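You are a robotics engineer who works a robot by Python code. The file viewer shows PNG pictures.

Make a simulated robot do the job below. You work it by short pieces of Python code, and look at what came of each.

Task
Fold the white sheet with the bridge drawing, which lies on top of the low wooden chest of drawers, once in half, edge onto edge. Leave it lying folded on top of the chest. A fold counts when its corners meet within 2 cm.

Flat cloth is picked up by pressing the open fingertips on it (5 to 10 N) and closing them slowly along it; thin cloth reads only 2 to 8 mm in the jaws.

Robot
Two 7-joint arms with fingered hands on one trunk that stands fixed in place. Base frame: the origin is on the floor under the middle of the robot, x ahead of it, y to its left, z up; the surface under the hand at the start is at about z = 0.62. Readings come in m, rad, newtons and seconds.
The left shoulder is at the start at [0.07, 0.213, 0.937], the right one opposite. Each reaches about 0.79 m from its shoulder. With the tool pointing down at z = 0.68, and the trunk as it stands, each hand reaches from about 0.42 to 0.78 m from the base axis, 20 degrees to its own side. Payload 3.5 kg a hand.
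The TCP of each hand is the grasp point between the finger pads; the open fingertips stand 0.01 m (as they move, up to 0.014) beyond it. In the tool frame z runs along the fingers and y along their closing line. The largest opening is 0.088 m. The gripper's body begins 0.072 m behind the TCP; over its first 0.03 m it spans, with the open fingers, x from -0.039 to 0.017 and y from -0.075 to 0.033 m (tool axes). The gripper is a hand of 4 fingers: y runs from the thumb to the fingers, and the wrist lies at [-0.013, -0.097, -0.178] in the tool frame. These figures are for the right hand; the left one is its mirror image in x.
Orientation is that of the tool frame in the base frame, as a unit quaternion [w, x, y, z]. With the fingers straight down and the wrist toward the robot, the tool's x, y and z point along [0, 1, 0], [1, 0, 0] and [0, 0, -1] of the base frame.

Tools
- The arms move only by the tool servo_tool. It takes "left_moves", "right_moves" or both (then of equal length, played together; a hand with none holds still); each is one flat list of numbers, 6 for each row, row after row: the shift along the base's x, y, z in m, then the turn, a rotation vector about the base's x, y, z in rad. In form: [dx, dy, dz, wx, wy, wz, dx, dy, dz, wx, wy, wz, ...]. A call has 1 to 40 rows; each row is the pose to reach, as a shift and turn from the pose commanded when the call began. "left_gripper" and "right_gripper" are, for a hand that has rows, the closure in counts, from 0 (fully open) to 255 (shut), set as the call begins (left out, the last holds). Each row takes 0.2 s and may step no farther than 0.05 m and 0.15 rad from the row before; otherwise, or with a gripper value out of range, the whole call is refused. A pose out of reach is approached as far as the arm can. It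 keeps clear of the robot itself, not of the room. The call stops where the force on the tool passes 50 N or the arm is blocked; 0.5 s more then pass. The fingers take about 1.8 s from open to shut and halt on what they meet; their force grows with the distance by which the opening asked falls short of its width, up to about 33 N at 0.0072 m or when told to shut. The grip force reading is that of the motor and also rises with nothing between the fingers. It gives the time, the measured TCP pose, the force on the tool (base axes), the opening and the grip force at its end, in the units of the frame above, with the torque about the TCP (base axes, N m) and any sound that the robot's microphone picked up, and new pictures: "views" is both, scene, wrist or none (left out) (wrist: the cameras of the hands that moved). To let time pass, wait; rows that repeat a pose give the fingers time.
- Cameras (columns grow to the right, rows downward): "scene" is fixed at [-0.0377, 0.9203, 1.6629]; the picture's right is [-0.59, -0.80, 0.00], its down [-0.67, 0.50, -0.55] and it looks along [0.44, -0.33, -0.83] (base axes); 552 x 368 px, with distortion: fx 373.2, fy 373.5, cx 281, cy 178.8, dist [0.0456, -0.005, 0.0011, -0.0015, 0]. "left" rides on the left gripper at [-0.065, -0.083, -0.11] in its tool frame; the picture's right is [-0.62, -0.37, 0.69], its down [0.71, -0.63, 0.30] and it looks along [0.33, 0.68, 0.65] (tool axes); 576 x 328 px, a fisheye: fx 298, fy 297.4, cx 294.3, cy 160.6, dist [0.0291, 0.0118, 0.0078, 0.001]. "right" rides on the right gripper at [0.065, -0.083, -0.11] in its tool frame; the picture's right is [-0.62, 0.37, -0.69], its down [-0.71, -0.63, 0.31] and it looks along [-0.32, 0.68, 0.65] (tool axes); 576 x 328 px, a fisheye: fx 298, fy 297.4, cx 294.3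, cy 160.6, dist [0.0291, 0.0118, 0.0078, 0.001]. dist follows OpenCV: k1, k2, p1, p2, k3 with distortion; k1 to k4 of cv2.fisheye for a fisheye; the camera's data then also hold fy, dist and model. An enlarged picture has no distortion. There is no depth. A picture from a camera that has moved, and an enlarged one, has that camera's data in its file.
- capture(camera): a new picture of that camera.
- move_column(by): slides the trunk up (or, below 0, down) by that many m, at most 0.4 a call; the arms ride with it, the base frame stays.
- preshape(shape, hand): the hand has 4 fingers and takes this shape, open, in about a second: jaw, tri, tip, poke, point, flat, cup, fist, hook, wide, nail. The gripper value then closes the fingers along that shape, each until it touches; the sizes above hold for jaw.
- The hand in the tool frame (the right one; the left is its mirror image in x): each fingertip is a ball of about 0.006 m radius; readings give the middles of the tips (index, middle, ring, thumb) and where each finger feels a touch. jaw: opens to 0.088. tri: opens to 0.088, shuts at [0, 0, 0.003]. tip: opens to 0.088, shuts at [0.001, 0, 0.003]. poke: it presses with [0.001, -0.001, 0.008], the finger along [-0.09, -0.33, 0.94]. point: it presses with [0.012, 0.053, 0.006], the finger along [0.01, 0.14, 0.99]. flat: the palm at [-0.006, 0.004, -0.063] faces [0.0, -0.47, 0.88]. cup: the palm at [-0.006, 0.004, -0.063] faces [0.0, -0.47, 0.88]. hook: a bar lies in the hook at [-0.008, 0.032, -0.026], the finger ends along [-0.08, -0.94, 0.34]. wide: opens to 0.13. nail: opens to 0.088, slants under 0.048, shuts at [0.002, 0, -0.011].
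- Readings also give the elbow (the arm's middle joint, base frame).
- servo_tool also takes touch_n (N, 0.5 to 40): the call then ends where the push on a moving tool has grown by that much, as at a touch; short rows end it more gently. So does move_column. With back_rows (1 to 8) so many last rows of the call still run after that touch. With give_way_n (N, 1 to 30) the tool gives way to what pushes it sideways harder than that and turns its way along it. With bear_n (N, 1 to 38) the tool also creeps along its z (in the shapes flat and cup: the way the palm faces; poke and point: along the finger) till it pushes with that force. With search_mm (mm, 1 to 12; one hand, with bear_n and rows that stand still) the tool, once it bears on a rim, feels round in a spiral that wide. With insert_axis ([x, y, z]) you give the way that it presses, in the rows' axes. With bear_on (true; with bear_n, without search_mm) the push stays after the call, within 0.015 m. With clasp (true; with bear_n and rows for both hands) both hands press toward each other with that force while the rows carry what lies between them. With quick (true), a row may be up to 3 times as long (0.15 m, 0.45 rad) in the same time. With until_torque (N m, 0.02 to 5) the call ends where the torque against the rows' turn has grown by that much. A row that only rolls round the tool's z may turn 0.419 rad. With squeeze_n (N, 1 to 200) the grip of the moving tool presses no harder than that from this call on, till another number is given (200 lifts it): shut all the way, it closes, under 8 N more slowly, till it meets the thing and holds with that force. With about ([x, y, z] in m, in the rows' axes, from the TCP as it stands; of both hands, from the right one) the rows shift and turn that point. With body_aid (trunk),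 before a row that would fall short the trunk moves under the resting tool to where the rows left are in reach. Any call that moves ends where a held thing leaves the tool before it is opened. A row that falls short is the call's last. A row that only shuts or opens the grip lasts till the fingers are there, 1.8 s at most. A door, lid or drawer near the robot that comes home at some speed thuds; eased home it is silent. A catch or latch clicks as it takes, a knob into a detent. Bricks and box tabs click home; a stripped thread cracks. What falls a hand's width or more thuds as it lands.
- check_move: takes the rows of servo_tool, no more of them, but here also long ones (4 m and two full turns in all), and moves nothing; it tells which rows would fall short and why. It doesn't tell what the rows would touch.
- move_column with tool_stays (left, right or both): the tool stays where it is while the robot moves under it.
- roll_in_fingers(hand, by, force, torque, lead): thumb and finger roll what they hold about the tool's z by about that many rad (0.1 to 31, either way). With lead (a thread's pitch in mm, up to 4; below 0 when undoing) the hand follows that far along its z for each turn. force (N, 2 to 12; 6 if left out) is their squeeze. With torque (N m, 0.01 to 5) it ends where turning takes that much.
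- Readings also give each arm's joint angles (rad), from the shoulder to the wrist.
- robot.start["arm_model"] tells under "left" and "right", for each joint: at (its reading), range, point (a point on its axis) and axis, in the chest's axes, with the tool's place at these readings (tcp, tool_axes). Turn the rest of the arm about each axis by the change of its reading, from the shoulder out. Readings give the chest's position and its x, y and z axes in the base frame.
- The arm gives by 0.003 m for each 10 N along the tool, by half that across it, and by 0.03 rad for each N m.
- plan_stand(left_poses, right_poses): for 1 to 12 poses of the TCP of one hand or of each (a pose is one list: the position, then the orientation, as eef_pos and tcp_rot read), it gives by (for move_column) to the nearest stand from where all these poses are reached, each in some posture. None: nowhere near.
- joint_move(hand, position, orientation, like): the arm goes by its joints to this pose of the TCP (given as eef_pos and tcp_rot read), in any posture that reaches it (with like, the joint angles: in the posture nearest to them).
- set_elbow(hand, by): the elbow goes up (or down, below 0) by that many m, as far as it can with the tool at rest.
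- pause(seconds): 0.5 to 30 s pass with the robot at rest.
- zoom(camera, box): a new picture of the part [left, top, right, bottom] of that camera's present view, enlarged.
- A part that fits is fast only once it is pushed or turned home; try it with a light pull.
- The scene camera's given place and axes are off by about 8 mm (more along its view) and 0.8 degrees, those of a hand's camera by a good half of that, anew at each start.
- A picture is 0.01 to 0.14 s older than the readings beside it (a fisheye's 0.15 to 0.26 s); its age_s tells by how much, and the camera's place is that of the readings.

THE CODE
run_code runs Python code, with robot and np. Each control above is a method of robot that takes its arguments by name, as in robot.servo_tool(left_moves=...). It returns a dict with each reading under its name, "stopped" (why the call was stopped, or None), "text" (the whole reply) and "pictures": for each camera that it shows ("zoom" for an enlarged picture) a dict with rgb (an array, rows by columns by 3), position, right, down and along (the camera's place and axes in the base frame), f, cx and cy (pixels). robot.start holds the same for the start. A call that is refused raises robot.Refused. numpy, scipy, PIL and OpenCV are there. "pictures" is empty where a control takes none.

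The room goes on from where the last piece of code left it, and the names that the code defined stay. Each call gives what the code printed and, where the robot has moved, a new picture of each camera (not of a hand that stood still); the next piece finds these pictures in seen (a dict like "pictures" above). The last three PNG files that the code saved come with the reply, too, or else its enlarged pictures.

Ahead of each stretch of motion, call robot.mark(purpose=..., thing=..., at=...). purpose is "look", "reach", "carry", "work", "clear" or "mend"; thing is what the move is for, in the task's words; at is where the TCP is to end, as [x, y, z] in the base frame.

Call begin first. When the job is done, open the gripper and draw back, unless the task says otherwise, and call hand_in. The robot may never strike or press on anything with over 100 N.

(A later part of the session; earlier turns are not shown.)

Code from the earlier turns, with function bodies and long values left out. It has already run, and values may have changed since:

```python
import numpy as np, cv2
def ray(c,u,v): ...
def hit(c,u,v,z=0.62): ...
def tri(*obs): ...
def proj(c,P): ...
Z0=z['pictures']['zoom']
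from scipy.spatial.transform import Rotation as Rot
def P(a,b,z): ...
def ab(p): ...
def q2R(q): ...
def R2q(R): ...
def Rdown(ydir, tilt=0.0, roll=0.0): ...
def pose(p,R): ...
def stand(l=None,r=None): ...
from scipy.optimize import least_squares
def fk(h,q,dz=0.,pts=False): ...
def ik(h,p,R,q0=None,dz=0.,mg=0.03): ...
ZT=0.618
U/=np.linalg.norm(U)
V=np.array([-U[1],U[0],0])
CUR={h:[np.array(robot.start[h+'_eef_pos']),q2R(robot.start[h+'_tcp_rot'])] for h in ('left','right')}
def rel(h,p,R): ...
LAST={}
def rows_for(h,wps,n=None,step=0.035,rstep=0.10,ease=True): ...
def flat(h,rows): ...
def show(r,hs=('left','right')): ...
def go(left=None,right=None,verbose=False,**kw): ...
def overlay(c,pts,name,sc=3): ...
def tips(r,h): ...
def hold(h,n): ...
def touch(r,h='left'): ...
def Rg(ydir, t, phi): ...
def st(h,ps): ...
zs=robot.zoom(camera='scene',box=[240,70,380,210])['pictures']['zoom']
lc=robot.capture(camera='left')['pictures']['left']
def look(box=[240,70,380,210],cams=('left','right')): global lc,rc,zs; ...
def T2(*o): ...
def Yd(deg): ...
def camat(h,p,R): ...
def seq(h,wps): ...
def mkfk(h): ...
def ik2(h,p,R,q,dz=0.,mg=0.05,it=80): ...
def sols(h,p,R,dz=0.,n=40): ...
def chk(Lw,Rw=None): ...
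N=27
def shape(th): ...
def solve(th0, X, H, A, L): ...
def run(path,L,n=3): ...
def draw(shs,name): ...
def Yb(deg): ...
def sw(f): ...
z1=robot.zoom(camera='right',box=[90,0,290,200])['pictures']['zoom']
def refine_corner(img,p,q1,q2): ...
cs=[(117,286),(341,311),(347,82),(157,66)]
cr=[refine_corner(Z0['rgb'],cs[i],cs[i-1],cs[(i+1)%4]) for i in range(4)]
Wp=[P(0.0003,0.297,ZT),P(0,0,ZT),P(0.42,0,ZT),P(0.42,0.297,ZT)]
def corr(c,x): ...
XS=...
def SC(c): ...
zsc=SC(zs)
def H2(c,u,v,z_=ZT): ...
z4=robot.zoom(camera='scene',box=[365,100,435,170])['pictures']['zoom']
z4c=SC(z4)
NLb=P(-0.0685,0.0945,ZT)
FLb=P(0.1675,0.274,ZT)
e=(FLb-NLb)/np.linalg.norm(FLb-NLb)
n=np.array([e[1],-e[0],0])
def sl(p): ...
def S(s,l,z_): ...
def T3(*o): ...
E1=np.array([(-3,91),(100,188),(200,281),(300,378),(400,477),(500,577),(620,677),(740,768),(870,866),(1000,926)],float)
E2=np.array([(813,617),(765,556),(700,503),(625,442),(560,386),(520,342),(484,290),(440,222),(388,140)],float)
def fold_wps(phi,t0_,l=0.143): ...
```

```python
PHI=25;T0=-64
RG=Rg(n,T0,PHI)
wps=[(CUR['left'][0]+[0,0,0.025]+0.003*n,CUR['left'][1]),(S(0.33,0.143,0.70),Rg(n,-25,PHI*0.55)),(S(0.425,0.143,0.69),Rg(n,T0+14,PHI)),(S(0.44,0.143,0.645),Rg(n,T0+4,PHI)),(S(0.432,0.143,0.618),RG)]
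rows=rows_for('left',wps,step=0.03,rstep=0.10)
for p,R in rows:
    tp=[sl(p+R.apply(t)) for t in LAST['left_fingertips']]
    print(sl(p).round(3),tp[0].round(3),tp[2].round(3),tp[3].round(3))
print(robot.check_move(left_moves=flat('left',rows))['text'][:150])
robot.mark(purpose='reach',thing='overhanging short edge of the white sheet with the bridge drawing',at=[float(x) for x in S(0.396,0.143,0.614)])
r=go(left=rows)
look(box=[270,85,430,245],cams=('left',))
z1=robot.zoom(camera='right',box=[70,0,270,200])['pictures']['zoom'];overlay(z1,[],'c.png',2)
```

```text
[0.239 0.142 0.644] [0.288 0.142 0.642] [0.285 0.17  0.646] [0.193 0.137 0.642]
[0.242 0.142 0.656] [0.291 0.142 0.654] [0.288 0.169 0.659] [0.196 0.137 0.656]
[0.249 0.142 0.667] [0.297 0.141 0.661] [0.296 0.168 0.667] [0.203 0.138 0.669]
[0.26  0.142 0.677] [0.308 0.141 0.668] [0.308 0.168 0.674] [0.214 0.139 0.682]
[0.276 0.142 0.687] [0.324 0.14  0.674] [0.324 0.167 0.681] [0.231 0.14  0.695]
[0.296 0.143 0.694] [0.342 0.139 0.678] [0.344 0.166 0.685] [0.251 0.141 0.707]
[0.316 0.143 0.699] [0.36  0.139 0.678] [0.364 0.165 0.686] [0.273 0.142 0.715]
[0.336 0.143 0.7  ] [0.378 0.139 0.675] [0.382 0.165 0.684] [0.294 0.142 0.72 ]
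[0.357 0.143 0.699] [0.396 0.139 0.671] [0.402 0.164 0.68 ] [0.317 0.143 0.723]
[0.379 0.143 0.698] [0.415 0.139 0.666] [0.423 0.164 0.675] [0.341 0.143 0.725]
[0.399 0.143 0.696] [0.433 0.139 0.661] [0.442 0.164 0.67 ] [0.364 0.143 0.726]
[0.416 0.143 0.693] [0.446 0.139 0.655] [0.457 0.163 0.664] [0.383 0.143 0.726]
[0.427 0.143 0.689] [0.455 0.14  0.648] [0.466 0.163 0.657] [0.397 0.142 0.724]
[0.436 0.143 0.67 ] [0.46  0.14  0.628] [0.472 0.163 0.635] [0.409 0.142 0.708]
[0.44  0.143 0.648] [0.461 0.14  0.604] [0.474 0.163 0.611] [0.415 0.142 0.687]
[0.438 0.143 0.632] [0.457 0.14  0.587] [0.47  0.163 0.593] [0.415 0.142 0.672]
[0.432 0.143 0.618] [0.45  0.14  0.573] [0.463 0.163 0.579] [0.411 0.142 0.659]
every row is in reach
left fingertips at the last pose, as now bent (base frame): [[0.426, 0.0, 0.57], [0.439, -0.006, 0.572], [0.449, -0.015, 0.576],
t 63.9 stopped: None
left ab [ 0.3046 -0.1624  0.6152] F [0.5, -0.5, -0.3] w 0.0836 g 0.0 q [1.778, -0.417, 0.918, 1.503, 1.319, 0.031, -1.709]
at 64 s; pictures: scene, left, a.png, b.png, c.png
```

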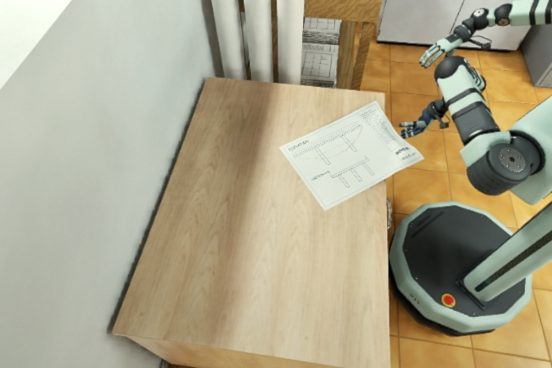

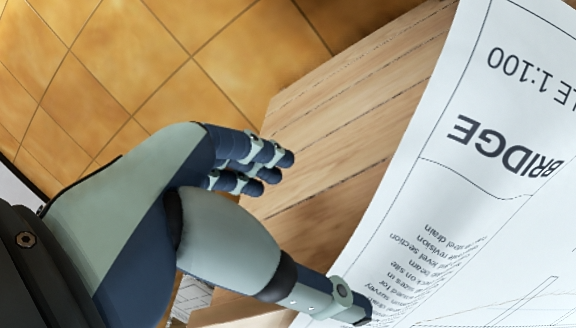

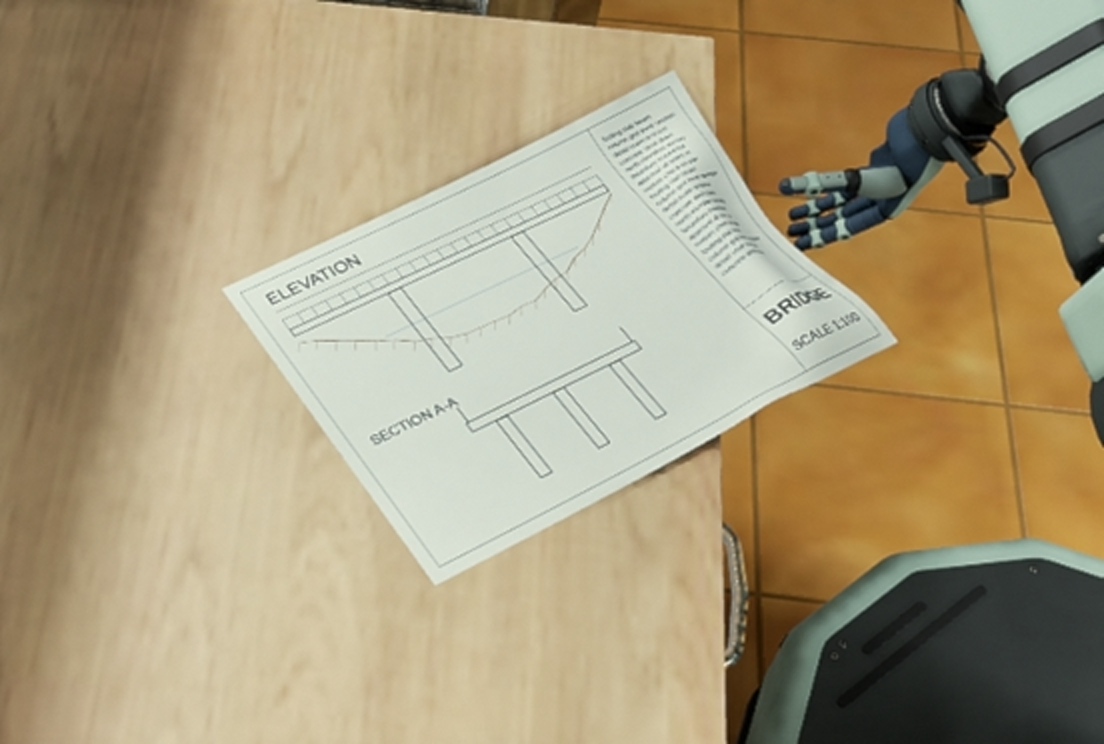

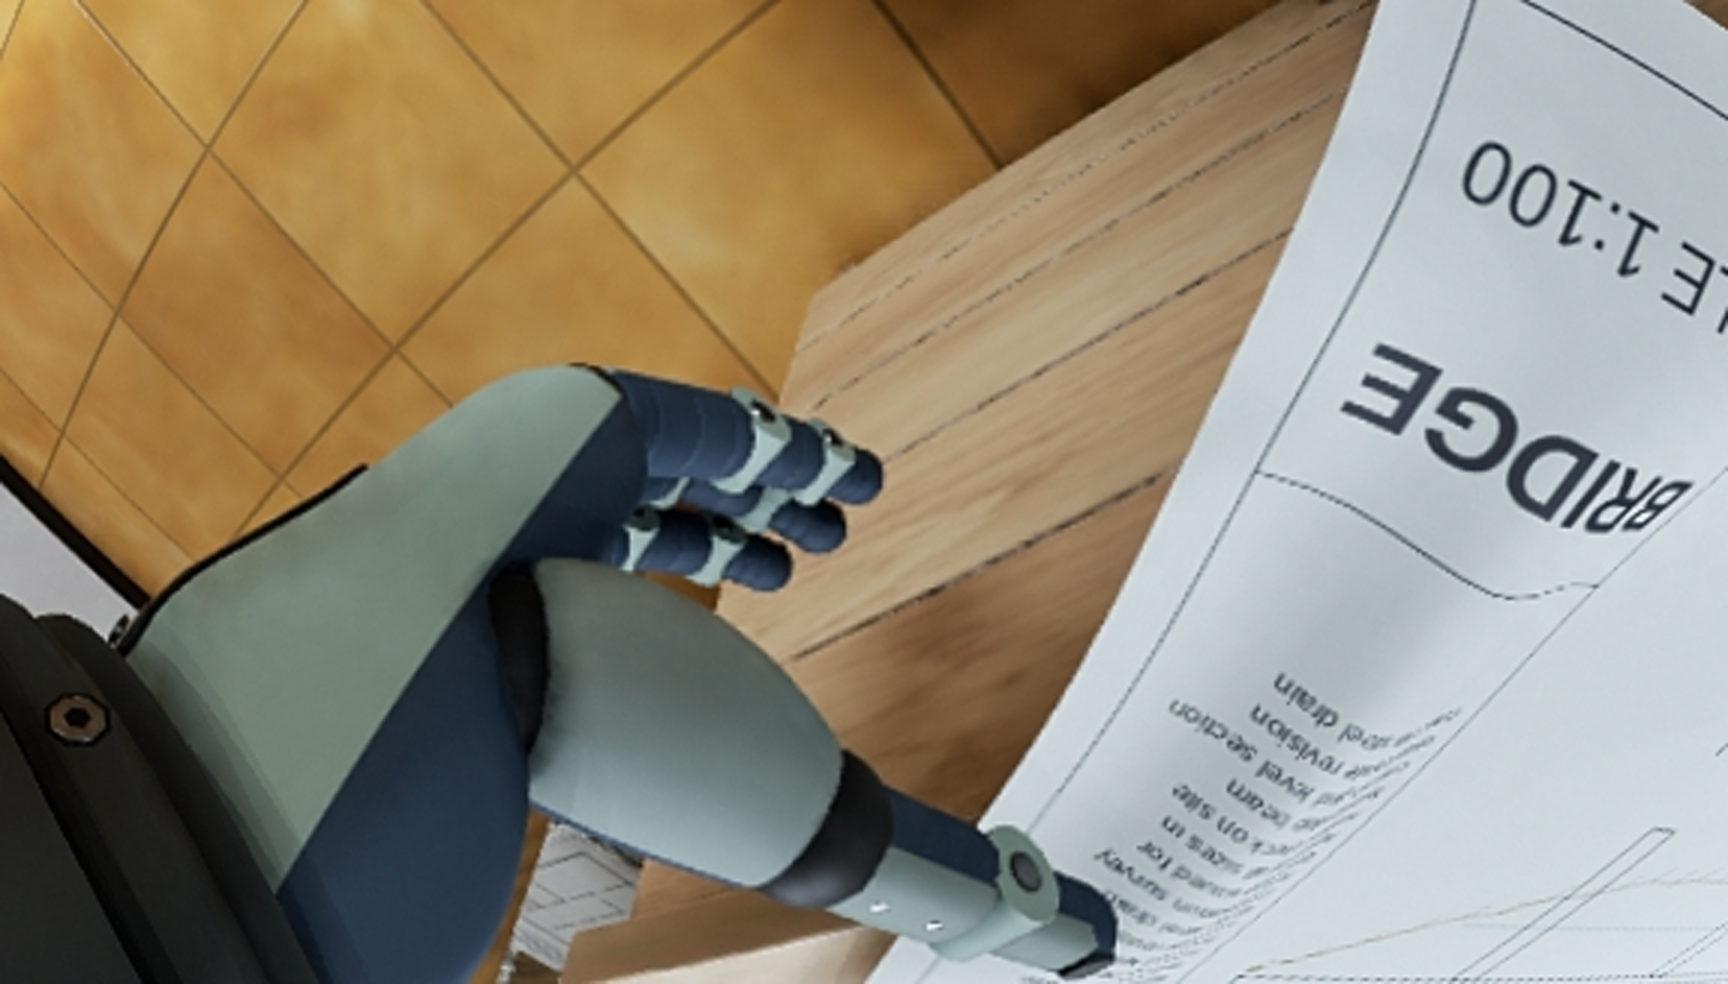

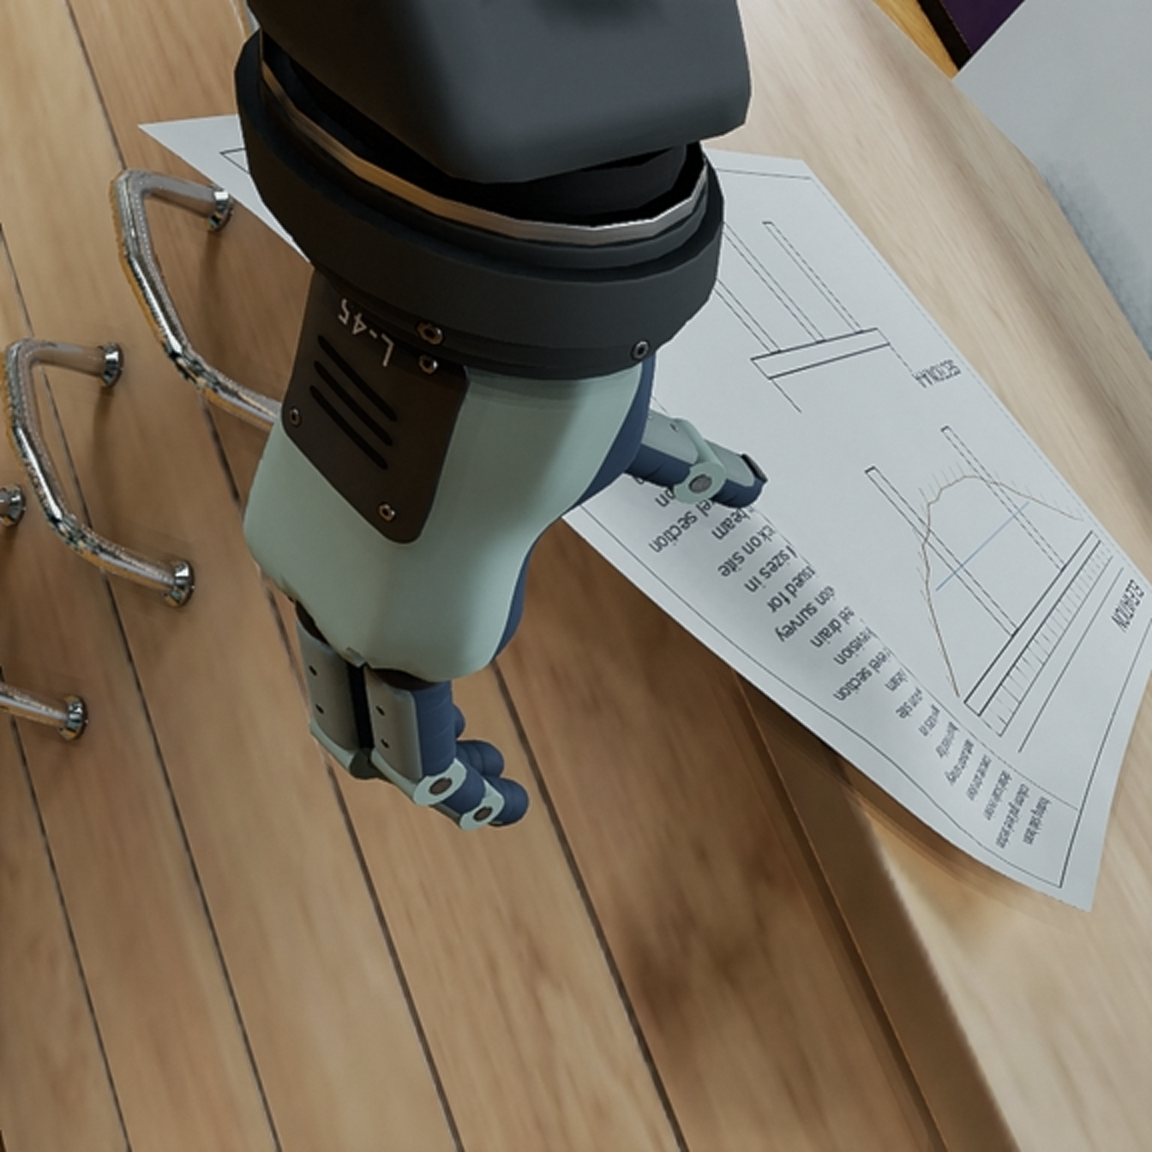

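```python
zsc=SC(zs)
def T4(*o):
    p,er=tri(*[(c,(u+0.5)/k-0.5,(v+0.5)/k-0.5) for c,u,v,k in o]);return sl(p),er
print('section18',T4((lc,1174,704,3),(z1,653,549,2)),T4((lc,1174,704,3),(z4c,495,381,2)))
print('title outer',T4((lc,1255,470,3),(zsc,808,277,2)))
print('edge',sl(hit(lc,1040/3,741/3,0.613)),sl(hit(lc,1000/3,800/3,0.613)))
print('FR',T4((zsc,672,70,2),(z1,1089,911,2)))
RG=Rg(n,-62,PHI)
rows=rows_for('left',[(S(0.394,0.143,0.617),RG)],n=6)
print(robot.check_move(left_moves=flat('left',rows))['text'][:150])
r=go(left=rows,left_gripper=195);touch(r);print([sl(t) for t in tips(r,'left')])
z2=robot.zoom(camera='left',box=[240,130,400,290])['pictures']['zoom'];overlay(z2,[],'b.png',2)
z1=robot.zoom(camera='right',box=[120,40,260,180])['pictures']['zoom'];overlay(z1,[],'c.png',2)
```

```text
section18 (array([0.3859, 0.1366, 0.6179]), [0.0037, 0.0037]) (array([0.3858, 0.1326, 0.6224]), [0.0027, 0.0027])
title outer (array([0.395 , 0.0868, 0.6174]), [0.0039, 0.0039])
edge [0.3983 0.1639 0.613 ] [0.3983 0.1856 0.613 ]
FR (array([0.4159, 0.2906, 0.6485]), [0.001, 0.001])
every row is in reach
left fingertips at the last pose, as now bent (base frame): [[0.431, 0.036, 0.57], [0.444, 0.031, 0.572], [0.454, 0.021, 0.576],
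t 65.6 stopped: None
left ab [ 0.2818 -0.1317  0.615 ] F [-0.7, 0.5, 0.0] w 0.02 g 0.1 q [1.799, -0.265, 0.922, 1.663, 1.283, 0.113, -1.695]
['left_fingertips: [[-0.0045, 0.0163, 0.0035], [0.009, 0.0157, 0.0027], [0.0236, 0.0169, 0.0001], [0.0003, -0.0172, 0.0027]]']
[array([0.3953, 0.1393, 0.5982]), array([0.4007, 0.1512, 0.6018]), array([0.4087, 0.1634, 0.6048]), array([0.3819, 0.1433, 0.6291])]
at 66 s; pictures: scene, left, b.png, c.png
```

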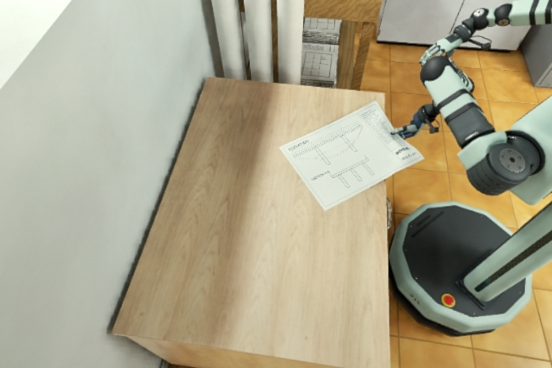

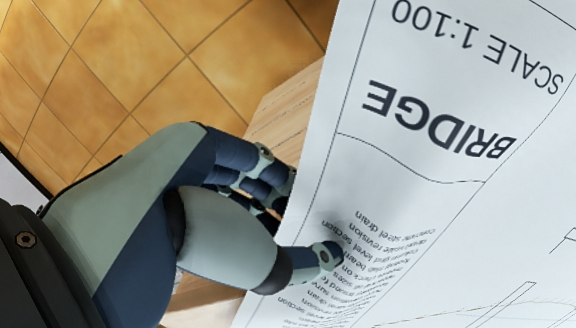

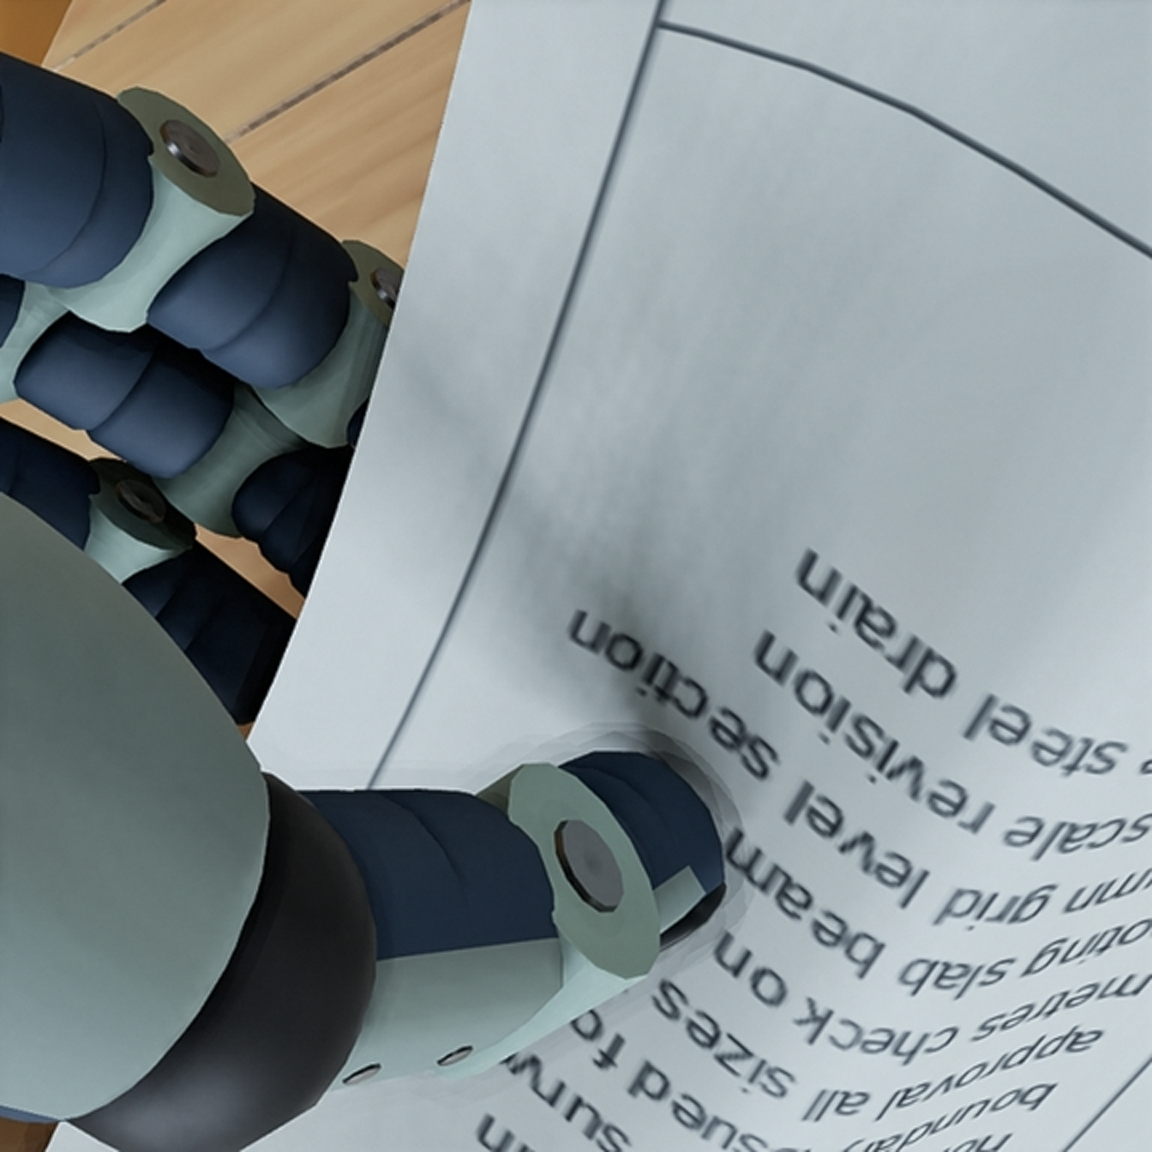

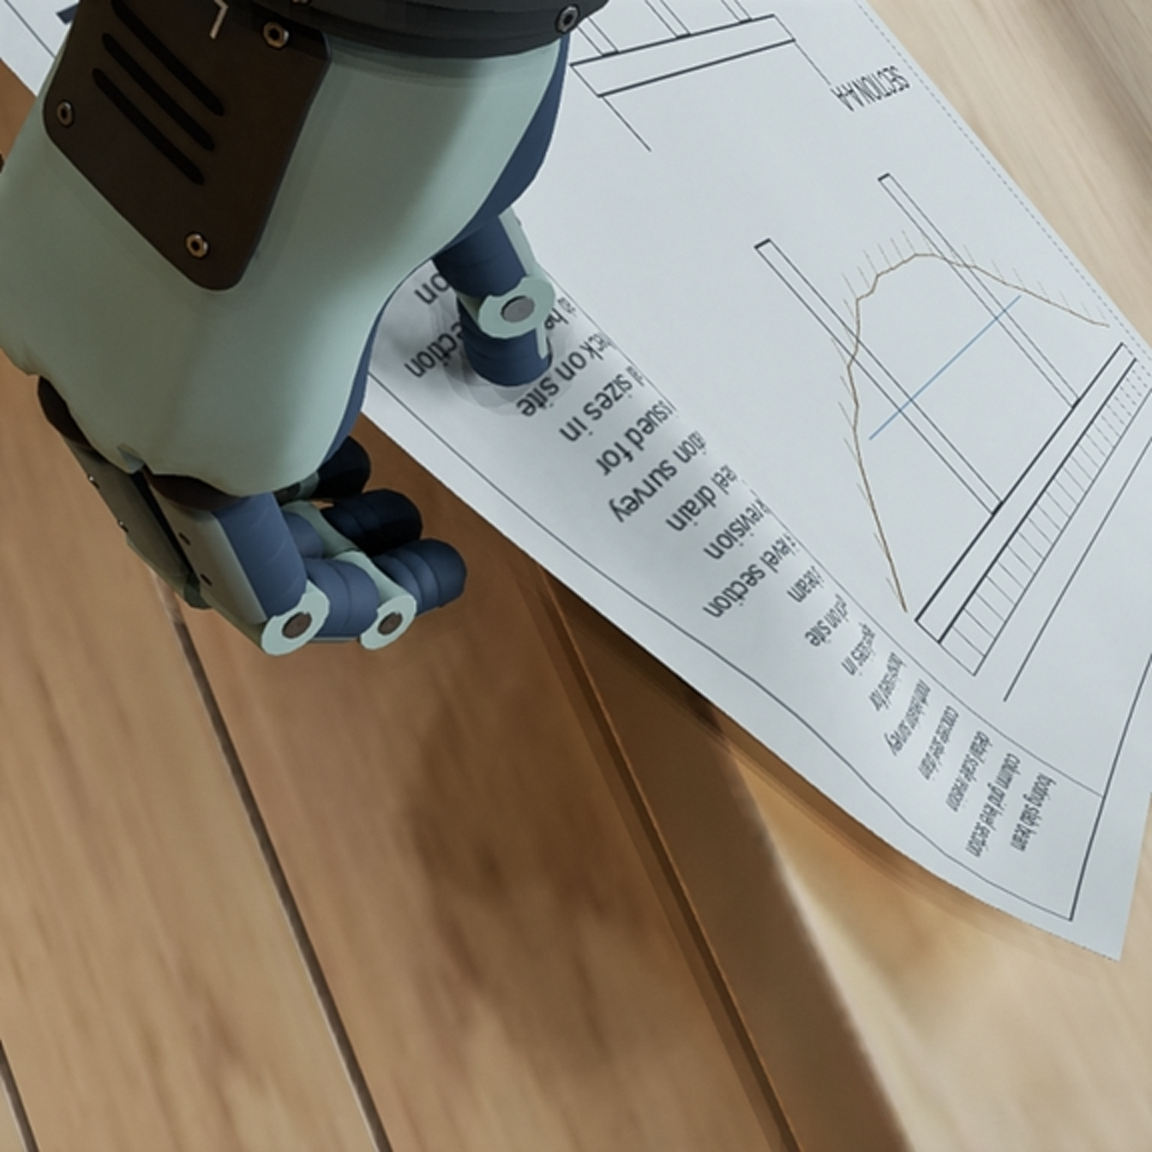

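```python
rows=[(S(0.393,0.143,z_),RG) for z_ in (0.621,0.625,0.628,0.63,0.631)]
r=go(left=rows,left_gripper=251,squeeze_n=8);touch(r);print([sl(t) for t in tips(r,'left')])
z2=robot.zoom(camera='left',box=[240,130,400,290])['pictures']['zoom'];overlay(z2,[],'b.png',2)
z1=robot.zoom(camera='right',box=[120,40,260,180])['pictures']['zoom'];overlay(z1,[],'c.png',2)
```

```text
t 67.1 stopped: None
left ab [ 0.2826 -0.1307  0.6285] F [1.0, 0.3, -0.4] w 0.0 g 7.6 q [1.834, -0.253, 0.944, 1.688, 1.295, 0.091, -1.695]
['left_fingertips: [[-0.0054, 0.0023, 0.0028], [0.0099, 0.0029, 0.0032], [0.0229, -0.0012, 0.0008], [0.0001, -0.0081, 0.0038]]']
[array([0.3887, 0.1394, 0.6242]), array([0.3943, 0.1534, 0.6266]), array([0.3991, 0.1642, 0.6338]), array([0.385 , 0.1448, 0.634 ])]
at 68 s; pictures: scene, left, b.png, c.png
```

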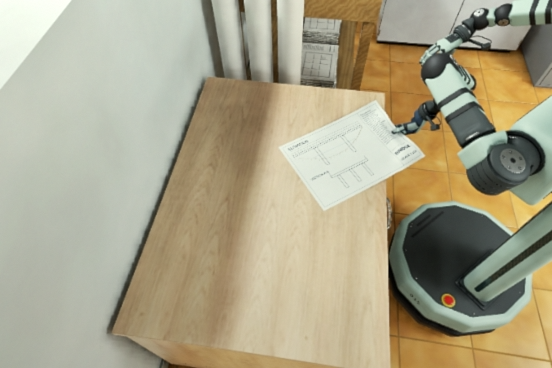

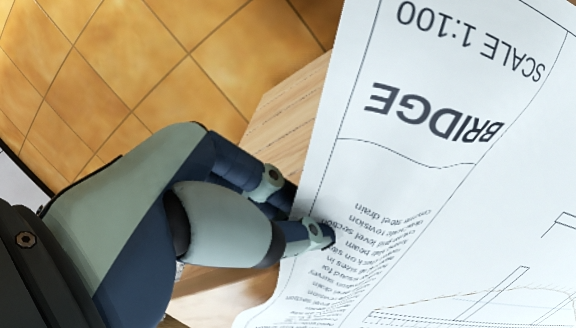

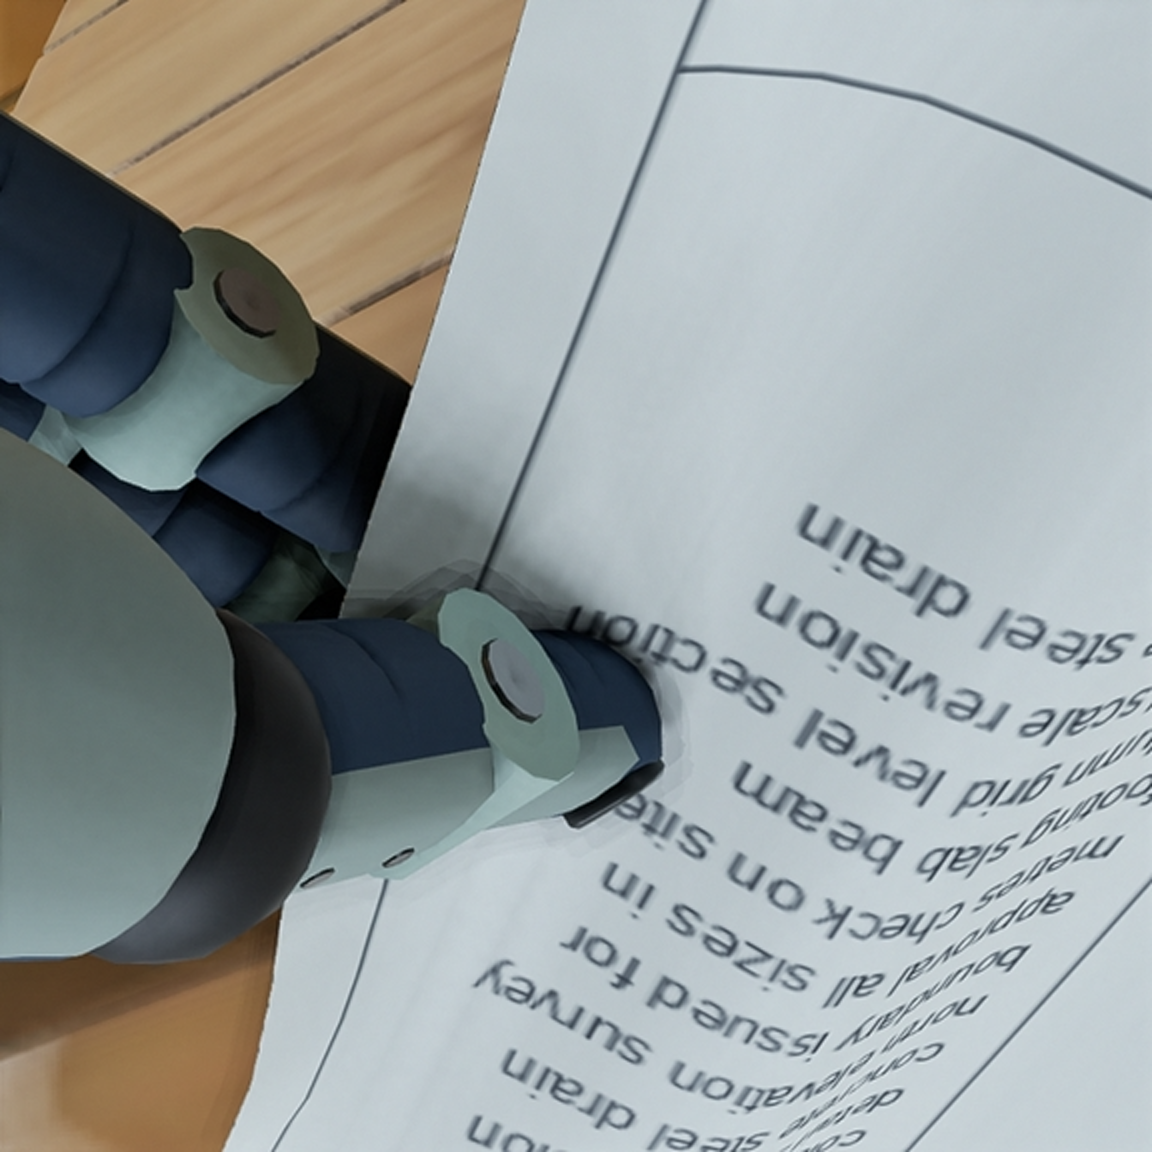

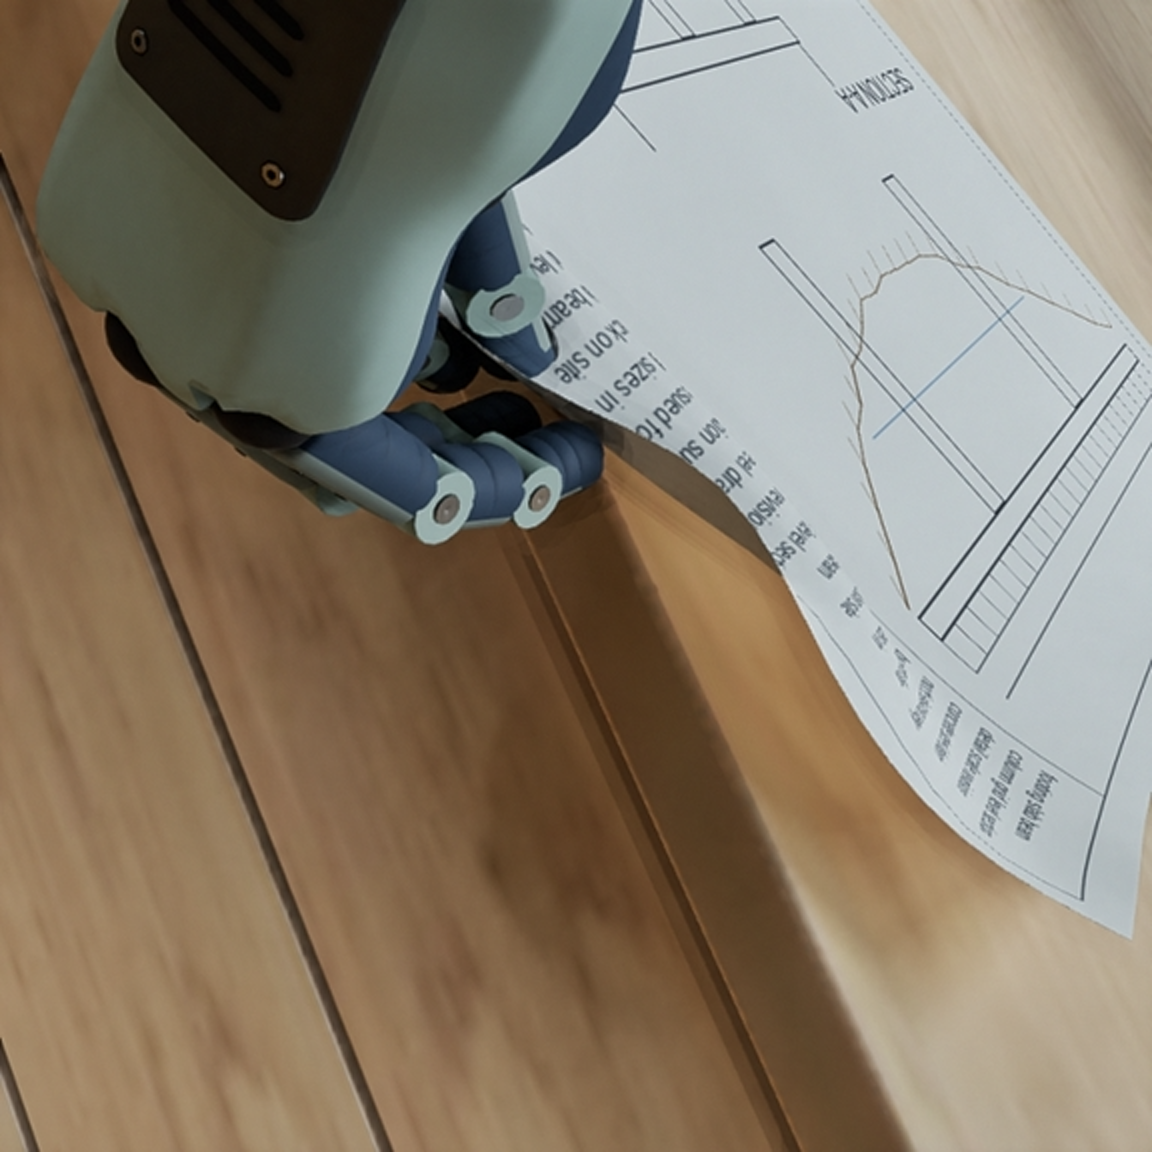

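```python
LS=0.392;hs=LS/N
for L in (0.06,0.085):
    th=np.zeros(N);out=[]
    for H,A in [(0.013,25),(0.04,38),(0.07,52),(0.10,66),(0.13,80),(0.16,95),(0.185,110),(0.2,122),(0.21,128)]:
        th,Fx,Fz,km=solve(th,None,H,np.radians(A),L);out.append(round(shape(th)[0][-1],3))
    print(L,out)
path=[(0.385,0.04,38),(0.37,0.07,52),(0.353,0.10,66),(0.33,0.13,80),(0.30,0.16,95),(0.26,0.185,110),(0.22,0.197,122),(0.18,0.195,130),(0.14,0.18,132),(0.105,0.155,132),(0.075,0.12,130),(0.055,0.085,127),(0.045,0.05,124)]
shs=[]
for L in (0.05,0.07,0.1):
    o,sh=run(path,L);shs.append(sh);print(L,o)
draw(shs,'a.png')
def fw(w,l=0.143): return (S(w[0],l,ZT+w[1]),Rg(n,w[2]-90,PHI))
print(chk([fw(w) for w in path],[tuple(CUR['right'])]*len(path)))
```

```text
0.06 [np.float64(0.39), np.float64(0.382), np.float64(0.365), np.float64(0.342), np.float64(0.312), np.float64(0.276), np.float64(0.242), np.float64(0.219), np.float64(0.205)]
0.085 [np.float64(0.39), np.float64(0.383), np.float64(0.369), np.float64(0.348), np.float64(0.321), np.float64(0.287), np.float64(0.251), np.float64(0.224), np.float64(0.207)]
0.05 ['+1.50/8', '+0.53/6', '+0.59/7', '+0.52/8', '+0.41/10', '+0.18/12', '+0.00/14', '-0.12/19', '-0.17/25', '-0.17/31', '-0.13/39', '-0.07/45', '-0.01/50']
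0.07 ['+1.81/8', '+0.40/6', '+0.52/7', '+0.49/8', '+0.41/9', '+0.17/10', '-0.03/11', '-0.17/14', '-0.22/19', '-0.20/24', '-0.14/30', '-0.06/36', '+0.02/40']
0.1 ['+2.44/8', '+0.08/6', '+0.33/6', '+0.36/7', '+0.34/8', '+0.11/8', '-0.10/9', '-0.24/12', '-0.28/16', '-0.22/21', '-0.12/27', '-0.02/32', '+0.10/36']
OK
at 68 s; pictures: scene, a.png
```

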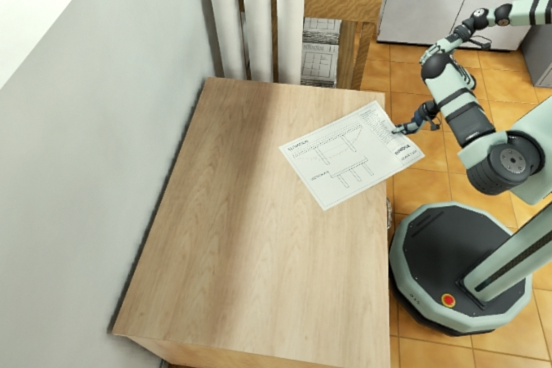

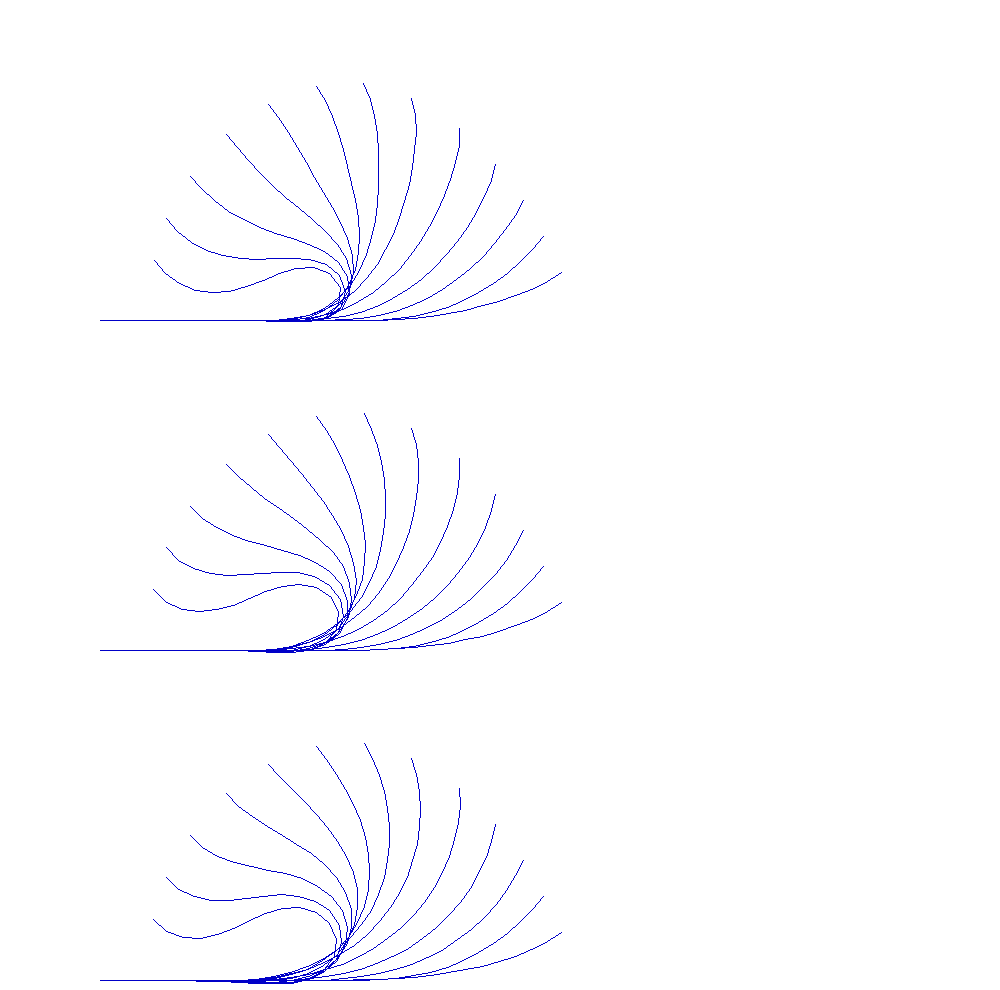

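```python
robot.mark(purpose='work',thing='white sheet with the bridge drawing: fold edge onto edge',at=[float(x) for x in S(0.045,0.143,ZT+0.05)])
p1=[(0.383,0.04,38),(0.366,0.07,52),(0.344,0.10,66),(0.316,0.13,80),(0.281,0.16,95),(0.246,0.185,110)]
rows=rows_for('left',[fw(w) for w in p1],step=0.02,rstep=0.09)
print(len(rows),robot.check_move(left_moves=flat('left',rows))['text'][:100])
r=go(left=rows);touch(r)
look(box=[260,70,430,240])
```

```text
20 every row is in reach
left fingertips at the last pose, as now bent (base frame): [[0.45, 0.199, 0.7
t 72.5 stopped: None
left ab [ 0.1942 -0.0132  0.7998] F [0.1, -0.1, -0.4] w 0.0 g 8.1 q [2.098, 1.337, 1.051, 1.988, 0.487, -0.637, -2.295]
['left_fingertips: [[-0.005, 0.0012, 0.0035], [0.0095, 0.0008, 0.004], [0.0229, -0.0024, -0.0004], [-0.0011, -0.0087, 0.0038]]']
at 73 s; pictures: scene, left, a.png, b.png, c.png
```

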